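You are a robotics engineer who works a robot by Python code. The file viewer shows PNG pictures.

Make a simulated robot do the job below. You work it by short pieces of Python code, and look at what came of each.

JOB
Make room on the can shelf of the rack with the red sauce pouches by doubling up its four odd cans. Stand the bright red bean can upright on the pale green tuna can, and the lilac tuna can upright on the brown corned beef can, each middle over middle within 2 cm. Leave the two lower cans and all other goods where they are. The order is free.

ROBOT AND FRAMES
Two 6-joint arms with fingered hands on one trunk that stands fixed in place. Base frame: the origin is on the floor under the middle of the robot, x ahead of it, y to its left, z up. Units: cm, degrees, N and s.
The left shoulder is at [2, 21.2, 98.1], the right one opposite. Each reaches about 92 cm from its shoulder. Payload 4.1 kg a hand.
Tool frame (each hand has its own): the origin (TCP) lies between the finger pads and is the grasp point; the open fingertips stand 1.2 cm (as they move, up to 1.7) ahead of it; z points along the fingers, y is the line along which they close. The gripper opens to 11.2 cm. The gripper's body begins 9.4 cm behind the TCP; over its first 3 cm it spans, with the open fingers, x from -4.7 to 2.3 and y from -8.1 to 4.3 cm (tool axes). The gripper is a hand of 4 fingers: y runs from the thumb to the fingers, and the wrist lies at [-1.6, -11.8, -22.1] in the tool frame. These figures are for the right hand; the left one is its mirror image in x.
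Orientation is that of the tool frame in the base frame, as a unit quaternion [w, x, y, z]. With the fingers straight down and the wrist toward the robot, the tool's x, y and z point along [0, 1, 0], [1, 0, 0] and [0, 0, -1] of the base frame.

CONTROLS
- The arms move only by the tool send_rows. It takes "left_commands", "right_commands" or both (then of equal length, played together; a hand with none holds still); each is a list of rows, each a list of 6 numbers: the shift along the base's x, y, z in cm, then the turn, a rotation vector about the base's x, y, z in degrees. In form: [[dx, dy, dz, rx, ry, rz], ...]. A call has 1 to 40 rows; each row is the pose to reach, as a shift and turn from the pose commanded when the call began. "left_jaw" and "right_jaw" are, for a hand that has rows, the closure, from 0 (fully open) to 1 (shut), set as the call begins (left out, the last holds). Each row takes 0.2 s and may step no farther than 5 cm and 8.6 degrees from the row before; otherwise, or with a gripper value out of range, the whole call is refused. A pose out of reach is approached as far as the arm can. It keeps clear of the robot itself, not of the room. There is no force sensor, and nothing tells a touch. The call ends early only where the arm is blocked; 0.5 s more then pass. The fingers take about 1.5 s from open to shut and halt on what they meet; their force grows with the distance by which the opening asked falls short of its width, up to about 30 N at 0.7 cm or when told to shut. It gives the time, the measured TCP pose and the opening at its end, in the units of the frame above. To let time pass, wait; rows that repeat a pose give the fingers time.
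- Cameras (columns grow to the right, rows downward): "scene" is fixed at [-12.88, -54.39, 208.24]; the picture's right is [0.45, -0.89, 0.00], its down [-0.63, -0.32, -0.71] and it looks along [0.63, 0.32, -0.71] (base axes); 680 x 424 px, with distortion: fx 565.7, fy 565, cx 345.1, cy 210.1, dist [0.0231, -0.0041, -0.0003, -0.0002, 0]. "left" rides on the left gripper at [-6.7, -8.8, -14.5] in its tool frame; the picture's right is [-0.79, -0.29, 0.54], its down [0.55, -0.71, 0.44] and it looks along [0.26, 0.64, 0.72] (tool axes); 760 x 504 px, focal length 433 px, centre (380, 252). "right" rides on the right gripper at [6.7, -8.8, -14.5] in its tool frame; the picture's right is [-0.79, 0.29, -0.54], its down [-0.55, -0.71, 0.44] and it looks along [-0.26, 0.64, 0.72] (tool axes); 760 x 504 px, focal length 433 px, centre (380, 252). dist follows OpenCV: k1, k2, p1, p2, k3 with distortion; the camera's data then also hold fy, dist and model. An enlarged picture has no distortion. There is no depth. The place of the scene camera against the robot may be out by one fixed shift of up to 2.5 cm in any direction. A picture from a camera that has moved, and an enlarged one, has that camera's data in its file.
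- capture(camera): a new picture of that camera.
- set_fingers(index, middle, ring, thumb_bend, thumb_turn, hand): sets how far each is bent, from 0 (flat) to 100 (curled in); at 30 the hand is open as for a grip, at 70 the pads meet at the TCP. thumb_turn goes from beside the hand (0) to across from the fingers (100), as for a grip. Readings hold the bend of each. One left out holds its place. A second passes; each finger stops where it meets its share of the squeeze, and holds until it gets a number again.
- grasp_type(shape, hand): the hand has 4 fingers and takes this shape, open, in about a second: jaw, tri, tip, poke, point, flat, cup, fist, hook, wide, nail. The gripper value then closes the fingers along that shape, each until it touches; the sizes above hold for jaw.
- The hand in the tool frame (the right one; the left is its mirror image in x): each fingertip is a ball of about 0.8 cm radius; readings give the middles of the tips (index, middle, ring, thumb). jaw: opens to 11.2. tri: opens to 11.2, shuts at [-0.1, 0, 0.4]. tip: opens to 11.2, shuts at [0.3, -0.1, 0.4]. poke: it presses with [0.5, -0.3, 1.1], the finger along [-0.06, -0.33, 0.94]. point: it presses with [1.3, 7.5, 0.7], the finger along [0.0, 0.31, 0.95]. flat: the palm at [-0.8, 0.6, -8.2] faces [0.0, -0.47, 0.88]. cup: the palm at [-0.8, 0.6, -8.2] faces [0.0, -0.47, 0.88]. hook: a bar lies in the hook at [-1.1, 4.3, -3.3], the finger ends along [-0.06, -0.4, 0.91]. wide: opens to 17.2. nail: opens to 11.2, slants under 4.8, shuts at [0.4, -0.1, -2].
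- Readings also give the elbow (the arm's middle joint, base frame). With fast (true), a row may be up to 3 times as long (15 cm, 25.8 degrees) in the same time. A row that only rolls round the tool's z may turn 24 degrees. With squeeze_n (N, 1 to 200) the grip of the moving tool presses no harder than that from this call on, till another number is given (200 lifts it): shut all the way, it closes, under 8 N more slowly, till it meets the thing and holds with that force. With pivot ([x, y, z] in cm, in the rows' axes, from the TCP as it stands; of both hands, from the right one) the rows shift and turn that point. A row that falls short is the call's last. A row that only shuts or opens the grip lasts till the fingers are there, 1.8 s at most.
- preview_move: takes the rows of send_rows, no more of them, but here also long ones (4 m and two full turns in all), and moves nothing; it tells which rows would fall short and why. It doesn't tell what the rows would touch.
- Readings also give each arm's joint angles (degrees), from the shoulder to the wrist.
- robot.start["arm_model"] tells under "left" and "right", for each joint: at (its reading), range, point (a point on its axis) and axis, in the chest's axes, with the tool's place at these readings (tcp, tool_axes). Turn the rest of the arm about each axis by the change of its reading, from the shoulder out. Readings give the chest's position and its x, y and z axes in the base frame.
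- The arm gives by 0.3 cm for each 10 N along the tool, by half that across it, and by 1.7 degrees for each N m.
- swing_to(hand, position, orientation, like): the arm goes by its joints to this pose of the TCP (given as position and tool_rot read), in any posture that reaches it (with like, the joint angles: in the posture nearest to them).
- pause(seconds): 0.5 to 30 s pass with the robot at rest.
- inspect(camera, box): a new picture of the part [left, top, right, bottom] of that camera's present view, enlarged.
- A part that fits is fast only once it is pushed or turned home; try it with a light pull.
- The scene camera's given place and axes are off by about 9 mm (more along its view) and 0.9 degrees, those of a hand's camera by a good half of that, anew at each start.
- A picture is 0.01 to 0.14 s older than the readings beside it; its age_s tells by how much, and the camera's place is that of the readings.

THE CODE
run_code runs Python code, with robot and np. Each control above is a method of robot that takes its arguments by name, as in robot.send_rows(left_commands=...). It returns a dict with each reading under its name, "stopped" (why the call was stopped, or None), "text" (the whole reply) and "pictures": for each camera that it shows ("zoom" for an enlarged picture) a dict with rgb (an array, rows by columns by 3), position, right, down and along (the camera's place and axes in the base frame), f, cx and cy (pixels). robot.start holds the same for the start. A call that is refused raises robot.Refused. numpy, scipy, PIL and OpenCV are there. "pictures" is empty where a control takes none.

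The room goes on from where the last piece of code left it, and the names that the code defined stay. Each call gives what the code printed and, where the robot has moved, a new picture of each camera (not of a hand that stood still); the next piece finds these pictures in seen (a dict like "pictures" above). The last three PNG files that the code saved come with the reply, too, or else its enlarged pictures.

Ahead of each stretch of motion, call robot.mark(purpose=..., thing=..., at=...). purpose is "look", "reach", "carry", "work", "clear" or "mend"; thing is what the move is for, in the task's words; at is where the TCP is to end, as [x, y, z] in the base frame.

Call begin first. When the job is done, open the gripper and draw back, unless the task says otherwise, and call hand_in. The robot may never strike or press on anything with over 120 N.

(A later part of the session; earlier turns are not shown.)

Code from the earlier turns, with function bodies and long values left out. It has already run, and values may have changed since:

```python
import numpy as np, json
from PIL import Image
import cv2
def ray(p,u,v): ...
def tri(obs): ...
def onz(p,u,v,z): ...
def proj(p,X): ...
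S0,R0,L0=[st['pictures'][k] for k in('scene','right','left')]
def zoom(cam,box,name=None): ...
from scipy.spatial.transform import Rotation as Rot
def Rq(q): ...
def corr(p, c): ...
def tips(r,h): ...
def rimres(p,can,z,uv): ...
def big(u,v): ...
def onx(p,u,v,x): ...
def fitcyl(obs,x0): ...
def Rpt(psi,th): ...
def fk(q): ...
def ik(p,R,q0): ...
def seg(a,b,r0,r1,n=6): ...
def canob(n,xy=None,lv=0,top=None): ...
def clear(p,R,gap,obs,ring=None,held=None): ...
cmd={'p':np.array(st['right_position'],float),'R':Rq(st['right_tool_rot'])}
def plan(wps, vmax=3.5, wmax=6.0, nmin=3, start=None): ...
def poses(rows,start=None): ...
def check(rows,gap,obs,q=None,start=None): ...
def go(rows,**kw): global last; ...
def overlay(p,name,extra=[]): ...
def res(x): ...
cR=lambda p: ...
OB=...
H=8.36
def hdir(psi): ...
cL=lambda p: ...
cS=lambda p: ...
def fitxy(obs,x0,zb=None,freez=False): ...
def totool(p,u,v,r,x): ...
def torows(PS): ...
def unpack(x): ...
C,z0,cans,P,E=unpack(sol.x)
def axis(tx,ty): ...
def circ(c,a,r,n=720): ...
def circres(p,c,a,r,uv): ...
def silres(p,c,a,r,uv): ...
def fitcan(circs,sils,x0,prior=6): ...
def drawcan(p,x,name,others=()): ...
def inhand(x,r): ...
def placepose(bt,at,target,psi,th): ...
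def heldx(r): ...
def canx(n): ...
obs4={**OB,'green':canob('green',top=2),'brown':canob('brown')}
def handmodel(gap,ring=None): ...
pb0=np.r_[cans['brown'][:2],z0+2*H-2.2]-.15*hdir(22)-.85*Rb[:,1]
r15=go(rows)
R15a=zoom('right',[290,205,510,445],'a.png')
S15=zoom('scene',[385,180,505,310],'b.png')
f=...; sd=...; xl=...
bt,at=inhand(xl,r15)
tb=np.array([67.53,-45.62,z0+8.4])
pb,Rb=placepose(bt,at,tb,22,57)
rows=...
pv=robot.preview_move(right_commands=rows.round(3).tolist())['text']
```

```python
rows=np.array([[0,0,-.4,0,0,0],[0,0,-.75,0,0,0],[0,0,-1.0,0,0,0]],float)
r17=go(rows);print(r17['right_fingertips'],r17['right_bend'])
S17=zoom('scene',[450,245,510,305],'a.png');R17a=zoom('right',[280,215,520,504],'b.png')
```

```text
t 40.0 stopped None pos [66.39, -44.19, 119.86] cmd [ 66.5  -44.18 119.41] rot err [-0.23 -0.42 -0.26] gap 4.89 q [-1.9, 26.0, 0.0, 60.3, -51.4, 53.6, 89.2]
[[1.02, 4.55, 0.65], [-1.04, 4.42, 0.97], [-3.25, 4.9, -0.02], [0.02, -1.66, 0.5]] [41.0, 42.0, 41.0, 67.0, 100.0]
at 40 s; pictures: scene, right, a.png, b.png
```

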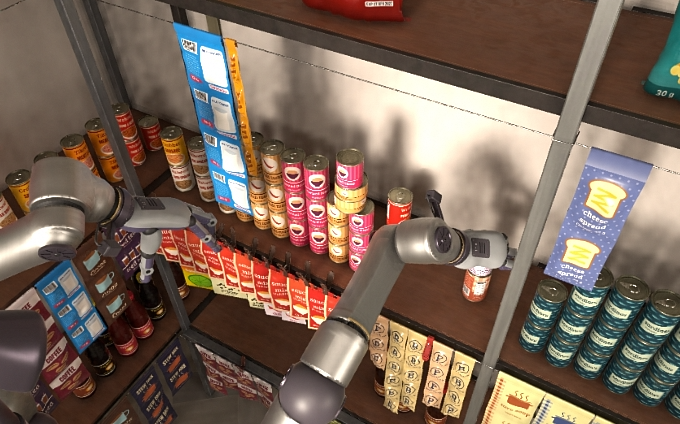

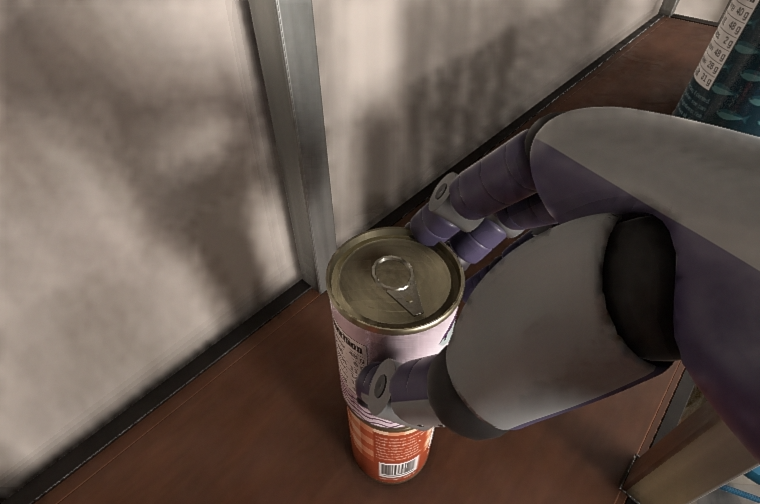

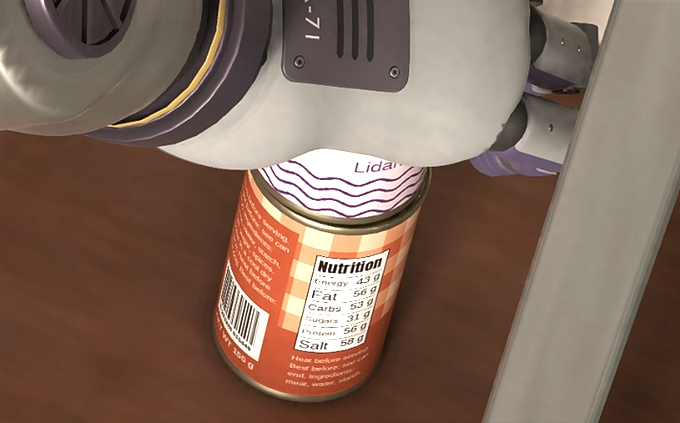

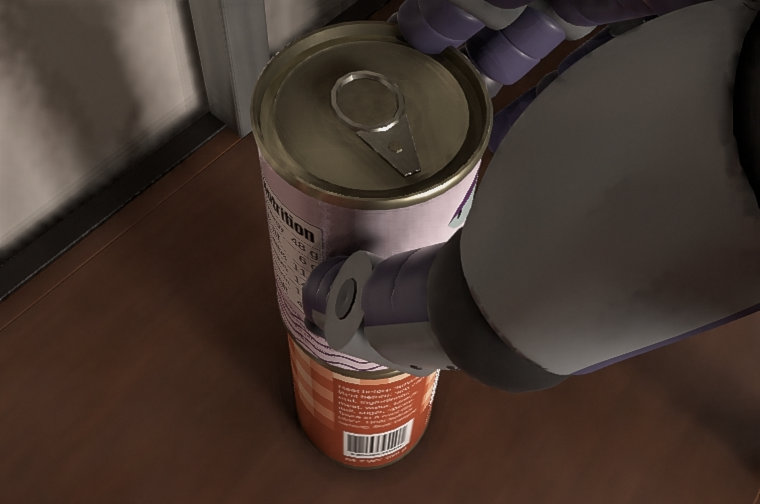

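```python
endp=np.array([44.,-35.,128.])
robot.mark(purpose='clear',thing='lilac tuna can',at=endp.tolist())
r18=robot.set_fingers(index=30,middle=30,ring=30,thumb_bend=44,hand='right');last=r18
print(r18['right_fingertips'],r18['right_bend'],r18['right_position'])
obs6={**OB,'green':canob('green',top=2),'brown':canob('brown',top=2)}
rows=plan([(cmd['p']-2.6*hdir(18)+[0,0,3.6],Rpt(21,57)),(np.array([58.5,-41.5,126.5]),Rpt(22,57)),(np.array([51,-37.,127.6]),Rpt(26,58)),(endp,Rpt(30,60))],vmax=3.)
check(rows,(6.4,4.2,6.4),obs6)
print(robot.preview_move(right_commands=rows.round(3).tolist())['text'])
```

```text
[[1.1, 5.19, 0.7], [-1.04, 6.25, 0.87], [-3.39, 6.3, -0.01], [-0.64, -4.91, 0.36]] [36.0, 30.0, 31.0, 42.0, 100.0] [66.45, -44.28, 119.32]
[ 66.2 -44.4 120.1] [ -2.  27.   0.  58. -50.  55.  87.] 0.0 [('brown', (0.8, 'index')), ('post', (4.2, 'palm'))]
[ 65.2 -44.8 121.6] [ -2.  27.   0.  53. -48.  59.  84.] 0.0 [('brown', (1.3, 'index')), ('post', (3.3, 'palm'))]
[ 63.6 -44.9 123.4] [ -3.  26.   0.  51. -47.  63.  82.] 0.0 [('brown', (1.9, 'index')), ('post', (2.0, 'palm'))]
[ 61.6 -43.8 125. ] [ -5.  22.   0.  55. -48.  64.  84.] 0.0 [('post', (1.5, 'ring')), ('brown', (2.9, 'index'))]
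[ 59.4 -42.1 126.2] [ -8.  17.   0.  61. -49.  65.  86.] 0.0 [('post', (2.0, 'ring')), ('brown', (4.2, 'index'))]
[ 57.2 -40.7 126.8] [-10.  13.   0.  68. -51.  65.  89.] 0.0 [('post', (2.3, 'ring')), ('brown', (5.7, 'index'))]
[ 54.9 -39.1 127.2] [-13.   9.   0.  74. -52.  65.  91.] 0.0 [('post', (3.5, 'ring')), ('brown', (7.5, 'index'))]
[ 52.5 -37.7 127.5] [-16.   5.  -0.  79. -53.  66.  93.] 0.0 [('post', (5.3, 'middle')), ('brown', (9.7, 'index'))]
[ 50.  -36.6 127.7] [-18.   1.   0.  83. -53.  67.  93.] 0.0 [('post', (6.7, 'middle')), ('brown', (12.1, 'index'))]
[ 47.5 -35.8 127.9] [-21.  -2.  -0.  87. -53.  69.  93.] 0.0 [('post', (8.3, 'middle')), ('brown', (14.4, 'index'))]
[ 45.7 -35.3 127.9] [-23.  -5.  -0.  89. -53.  70.  93.] 0.0 [('post', (9.5, 'middle')), ('brown', (16.1, 'index'))]
[ 44.5 -35.1 128. ] [-24.  -6.   0.  91. -53.  71.  93.] 0.0 [('post', (10.3, 'middle')), ('brown', (17.2, 'index'))]
[ 44. -35. 128.] [-24.  -7.   0.  91. -53.  72.  93.] 0.0 [('post', (10.7, 'middle')), ('brown', (17.7, 'index'))]
every row is in reach
right fingertips at the last pose, as now bent (base frame): [[47.8, -39.0, 128.1], [46.7, -40.7, 126.7], [44.7, -42.0, 126.3], [41.3, -30.9, 127.5]]
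at 41 s; pictures: scene, right
```

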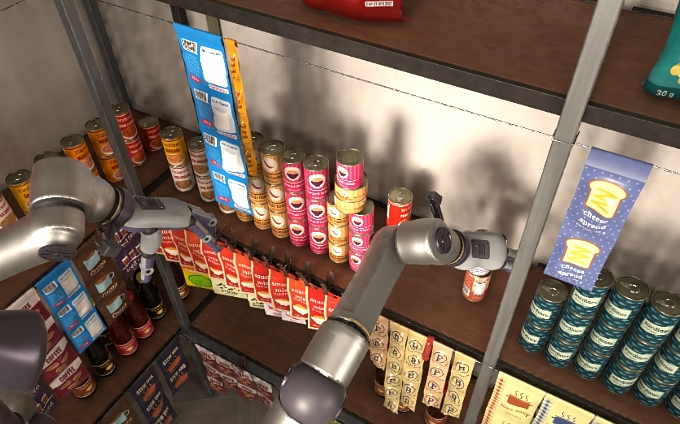

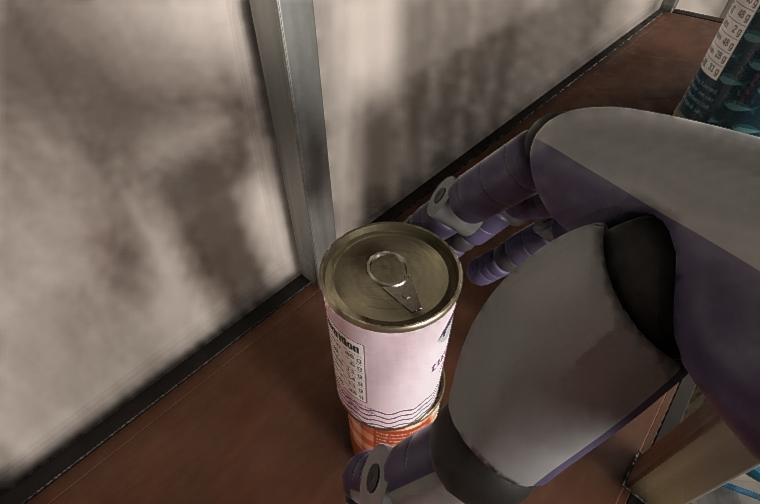

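```python
c=robot.capture(camera='right');print(c.get('right_fingertips'),c.get('right_bend'))
rows=plan([(cmd['p']+[-1.1,-.45,4.4],Rpt(20,57)),(np.array([62.5,-42.2,126.4]),Rpt(18,57)),(np.array([56,-37.8,127.4]),Rpt(22,57)),(endp,Rpt(30,60))],vmax=3.)
check(rows,(6.3,4.8,6.4),obs6)
pv=robot.preview_move(right_commands=rows.round(3).tolist())['text'];print(pv)
```

```text
None None
[ 66.4 -44.3 120.1] [ -2.  27.   0.  56. -50.  56.  87.] 0.0 [('brown', (0.8, 'index')), ('post', (4.5, 'palm'))]
[ 66.1 -44.6 121.8] [ -3.  30.   0.  48. -47.  62.  83.] 0.0 [('brown', (1.3, 'index')), ('post', (4.1, 'palm'))]
[ 65.3 -44.6 124. ] [ -4.  32.  -0.  38. -46.  68.  79.] 0.0 [('brown', (1.9, 'middle')), ('post', (3.5, 'palm'))]
[ 63.7 -43.3 125.7] [ -7.  29.   0.  41. -48.  71.  82.] 0.0 [('brown', (2.6, 'middle')), ('post', (3.3, 'ring'))]
[ 61.7 -41.6 126.6] [ -9.  24.  -0.  51. -51.  70.  88.] 0.0 [('post', (3.6, 'ring')), ('brown', (3.6, 'middle'))]
[ 59.6 -39.9 127. ] [-12.  19.  -0.  60. -53.  68.  92.] 0.0 [('post', (4.0, 'ring')), ('brown', (4.8, 'index'))]
[ 57.3 -38.4 127.3] [-14.  14.   0.  68. -53.  67.  94.] 0.0 [('post', (4.5, 'ring')), ('brown', (6.2, 'index'))]
[ 54.9 -37.4 127.5] [-16.   9.   0.  75. -54.  67.  95.] 0.0 [('post', (5.3, 'ring')), ('brown', (8.1, 'index'))]
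[ 52.4 -36.5 127.7] [-18.   5.   0.  80. -54.  67.  96.] 0.0 [('post', (6.4, 'middle')), ('brown', (10.3, 'index'))]
[ 49.8 -35.8 127.8] [-20.   1.  -0.  84. -54.  68.  95.] 0.0 [('post', (7.6, 'middle')), ('brown', (12.6, 'index'))]
[ 47.4 -35.3 127.9] [-22.  -2.   0.  88. -54.  69.  95.] 0.0 [('post', (8.8, 'middle')), ('brown', (14.7, 'index'))]
[ 45.6 -35.1 128. ] [-23.  -5.  -0.  90. -53.  71.  94.] 0.0 [('post', (9.8, 'middle')), ('brown', (16.3, 'index'))]
[ 44.5 -35.  128. ] [-24.  -6.  -0.  91. -53.  71.  93.] 0.0 [('post', (10.4, 'middle')), ('brown', (17.3, 'index'))]
[ 44. -35. 128.] [-24.  -7.  -0.  91. -53.  72.  93.] 0.0 [('post', (10.7, 'middle')), ('brown', (17.7, 'index'))]
every row is in reach
right fingertips at the last pose, as now bent (base frame): [[47.8, -39.0, 128.1], [46.7, -40.7, 126.7], [44.7, -42.0, 126.3], [41.3, -30.9, 127.5]]
at 41 s; pictures: scene
```

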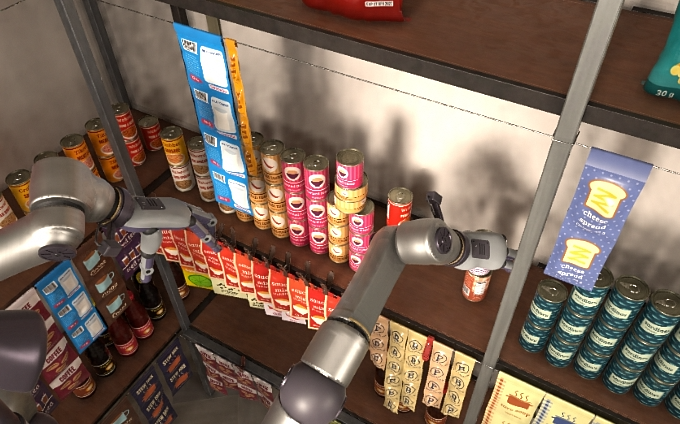

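```python
rows=plan([(cmd['p']+[-.8,-.8,4.4],Rpt(20,57)),(np.array([62.5,-42.2,126.6]),Rpt(18,57)),(np.array([56,-37.8,127.4]),Rpt(22,57)),(endp,Rpt(30,60))],vmax=3.)
rows=np.r_[[[.05,-.2,.15,0,0,0]],rows+np.r_[[[.05,-.2,0,0,0,0]],np.zeros((len(rows)-1,6))]]
print(min(clear(p,R,(6.3,6.3,6.4),obs6)[0][1] for p,R in poses(rows)[1:]))
r19=go(rows,right_jaw=0.0);print(r19['right_fingertips'],r19['right_bend'])
S19=zoom('scene',[370,175,520,315],'a.png');R19=seen['right']
```

```text
(1.1, 'index')
t 44.8 stopped None pos [44.08, -35.05, 128.07] cmd [ 44. -35. 128.] rot err [ 0.07 -0.33 -0.37] gap 10.73 q [-24.5, -7.3, 0.0, 92.0, -53.4, 71.6, 93.8]
[[1.23, 6.26, 0.4], [-1.11, 6.41, 0.57], [-3.38, 6.35, -0.01], [0.05, -6.38, 0.26]] [30.0, 30.0, 30.0, 33.0, 97.0]
at 45 s; pictures: scene, right, a.png
```

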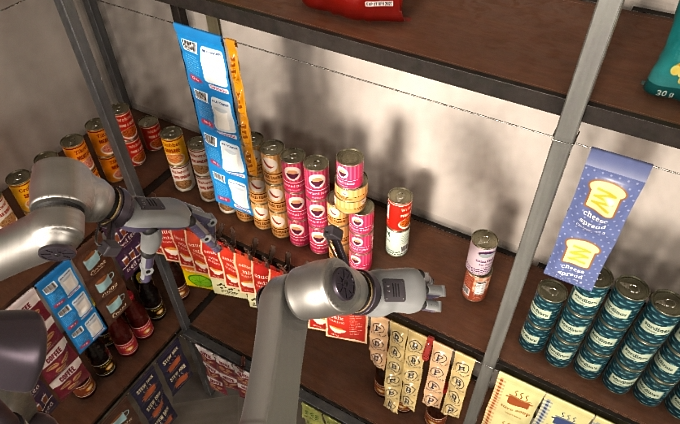

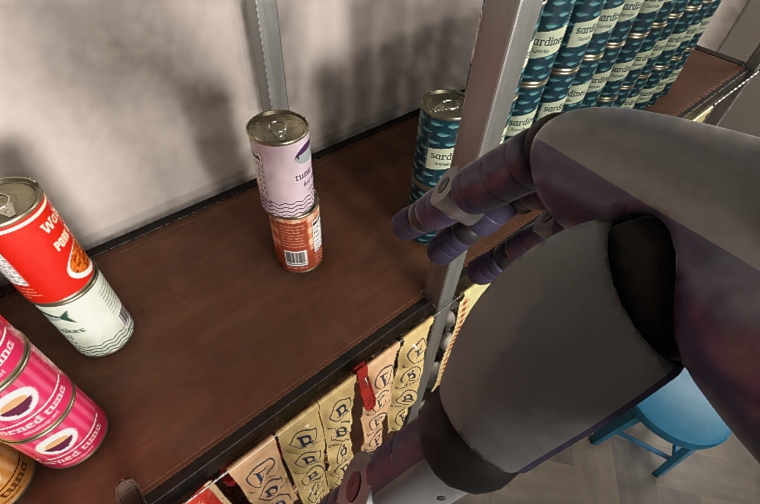

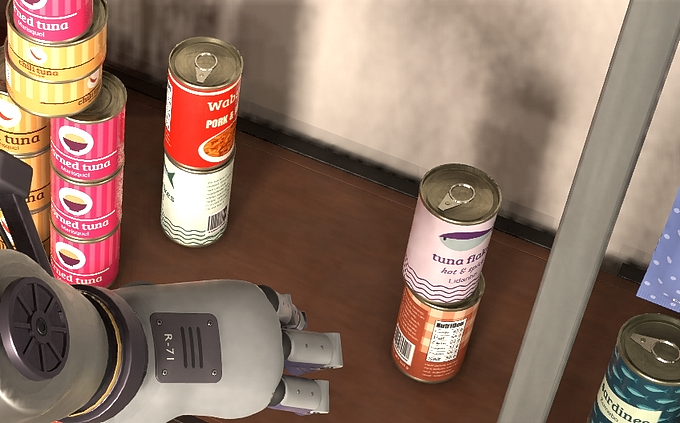

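```python
print('red',fitxy([(cS(S19),1,[(168,59),(203,37),(243,64),(208,88)])],[71,-25],zb=z0+H),'green',cans['green'][:2])
print('lilac',fitxy([(cS(S19),1,[(419,190),(456,163),(501,199),(465,226)])],[67,-45],zb=z0+H),'brown',cans['brown'][:2])
print('lilac, hand cam',fitxy([(cR(R19),1,[(246,127),(279,110),(309,126),(277,146)])],[67,-45],zb=z0+H))
drawcan(cS(S19),canx('green'),'a.png',[canx('brown')])
Sn=robot.capture(camera='scene')['pictures']['scene']
a=np.concatenate([S0['rgb'],Sn['rgb']],1);Image.fromarray(a).save('b.png')
d=np.abs(cv2.GaussianBlur(S0['rgb'],(3,3),0).astype(int)-cv2.GaussianBlur(Sn['rgb'],(3,3),0).astype(int)).max(2)
Image.fromarray(np.clip(d*3,0,255).astype(np.uint8)).resize((1360,848)).save('c.png')
```

```text
red (array([ 72.23, -25.23]), array([-0.2, -0.7, -0.2, -0.7])) green [ 71.86 -25.5 ]
lilac (array([ 67.89, -45.09]), array([-0.2,  1.2, -0.2,  1.1])) brown [ 67.49 -45.63]
lilac, hand cam (array([ 77.21, -48.27]), array([  6.6,  15.6,   3.7, -20.6]))
at 45 s; pictures: a.png, b.png, c.png
```

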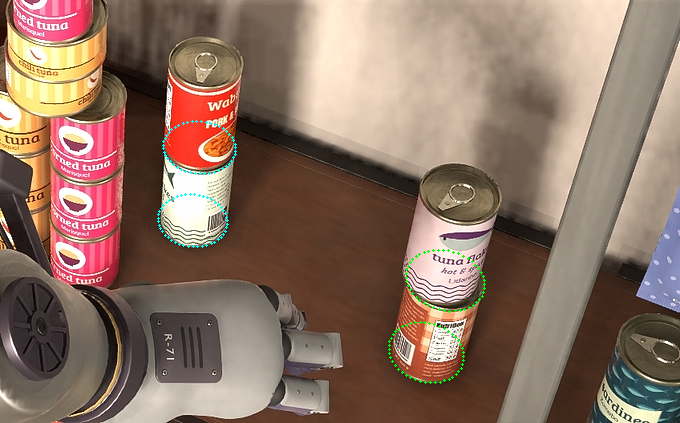

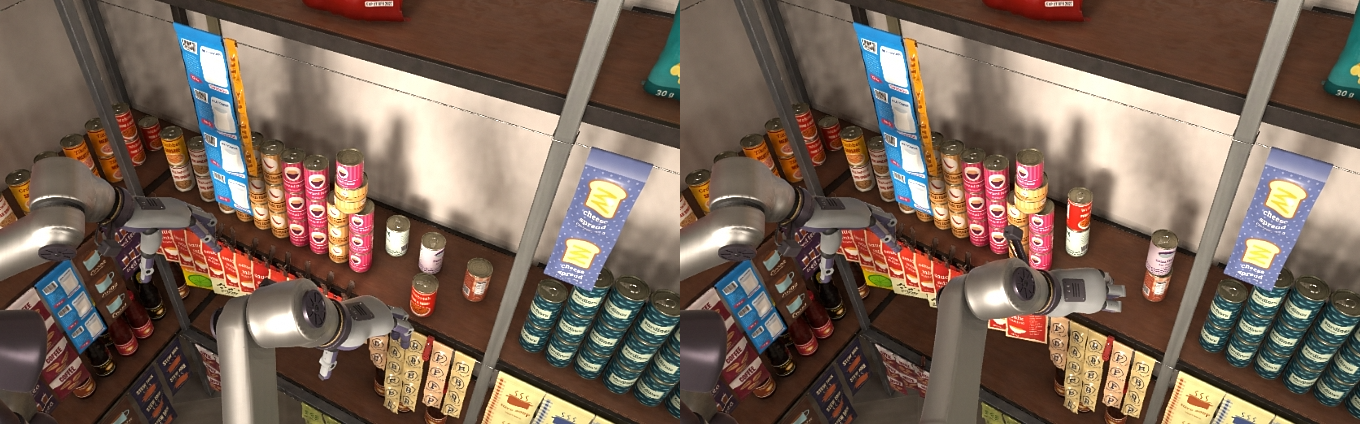

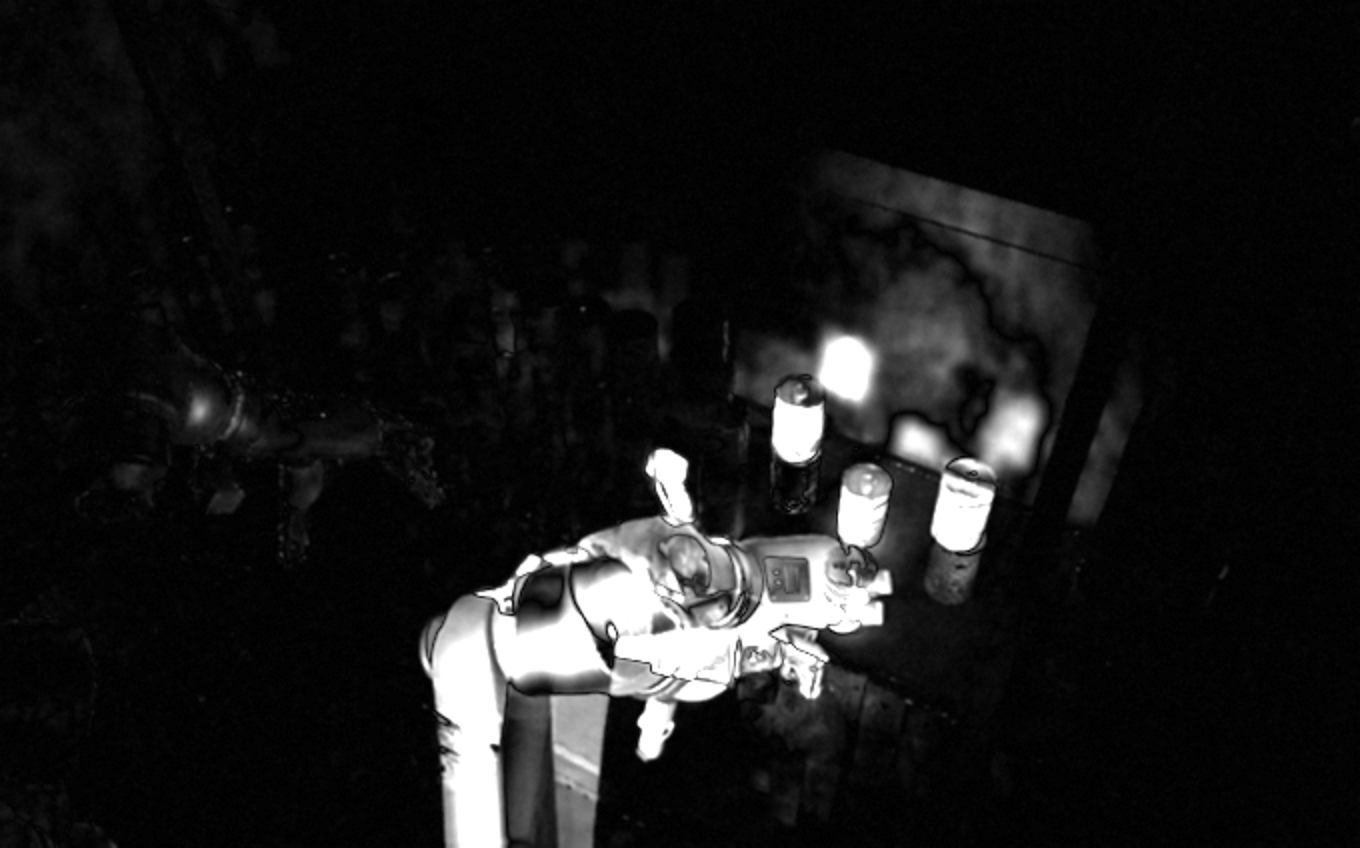

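```python
R19=robot.capture(camera='right')['pictures']['right']
xy,f=fitxy([(cR(R19),1,[(246,127),(279,110),(309,126),(277,146)])],[67,-45],zb=z0+H);print(xy,f,np.linalg.norm(xy-cans['brown'][:2]))
Rz=zoom('right',[0,95,350,365],'a.png')
```

```text
[ 67.87 -45.24] [0.1 0.8 0.1 0.6] 0.5451849228734885
at 45 s; pictures: a.png
```

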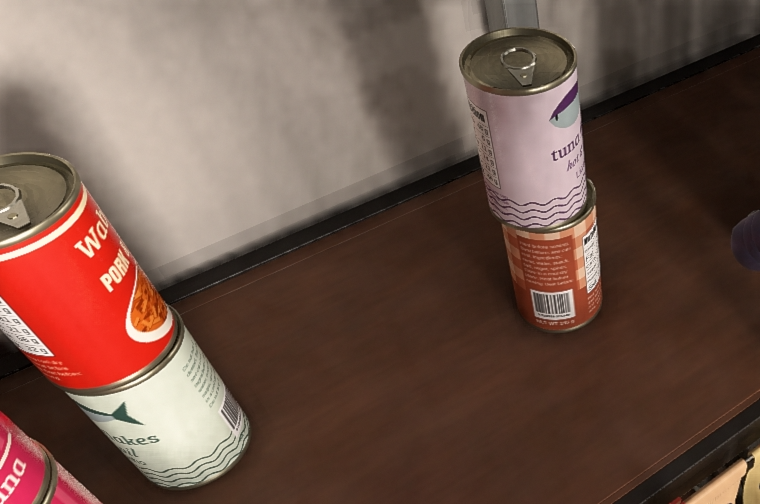

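Request:
hand_in()

```text
Handed in.
```

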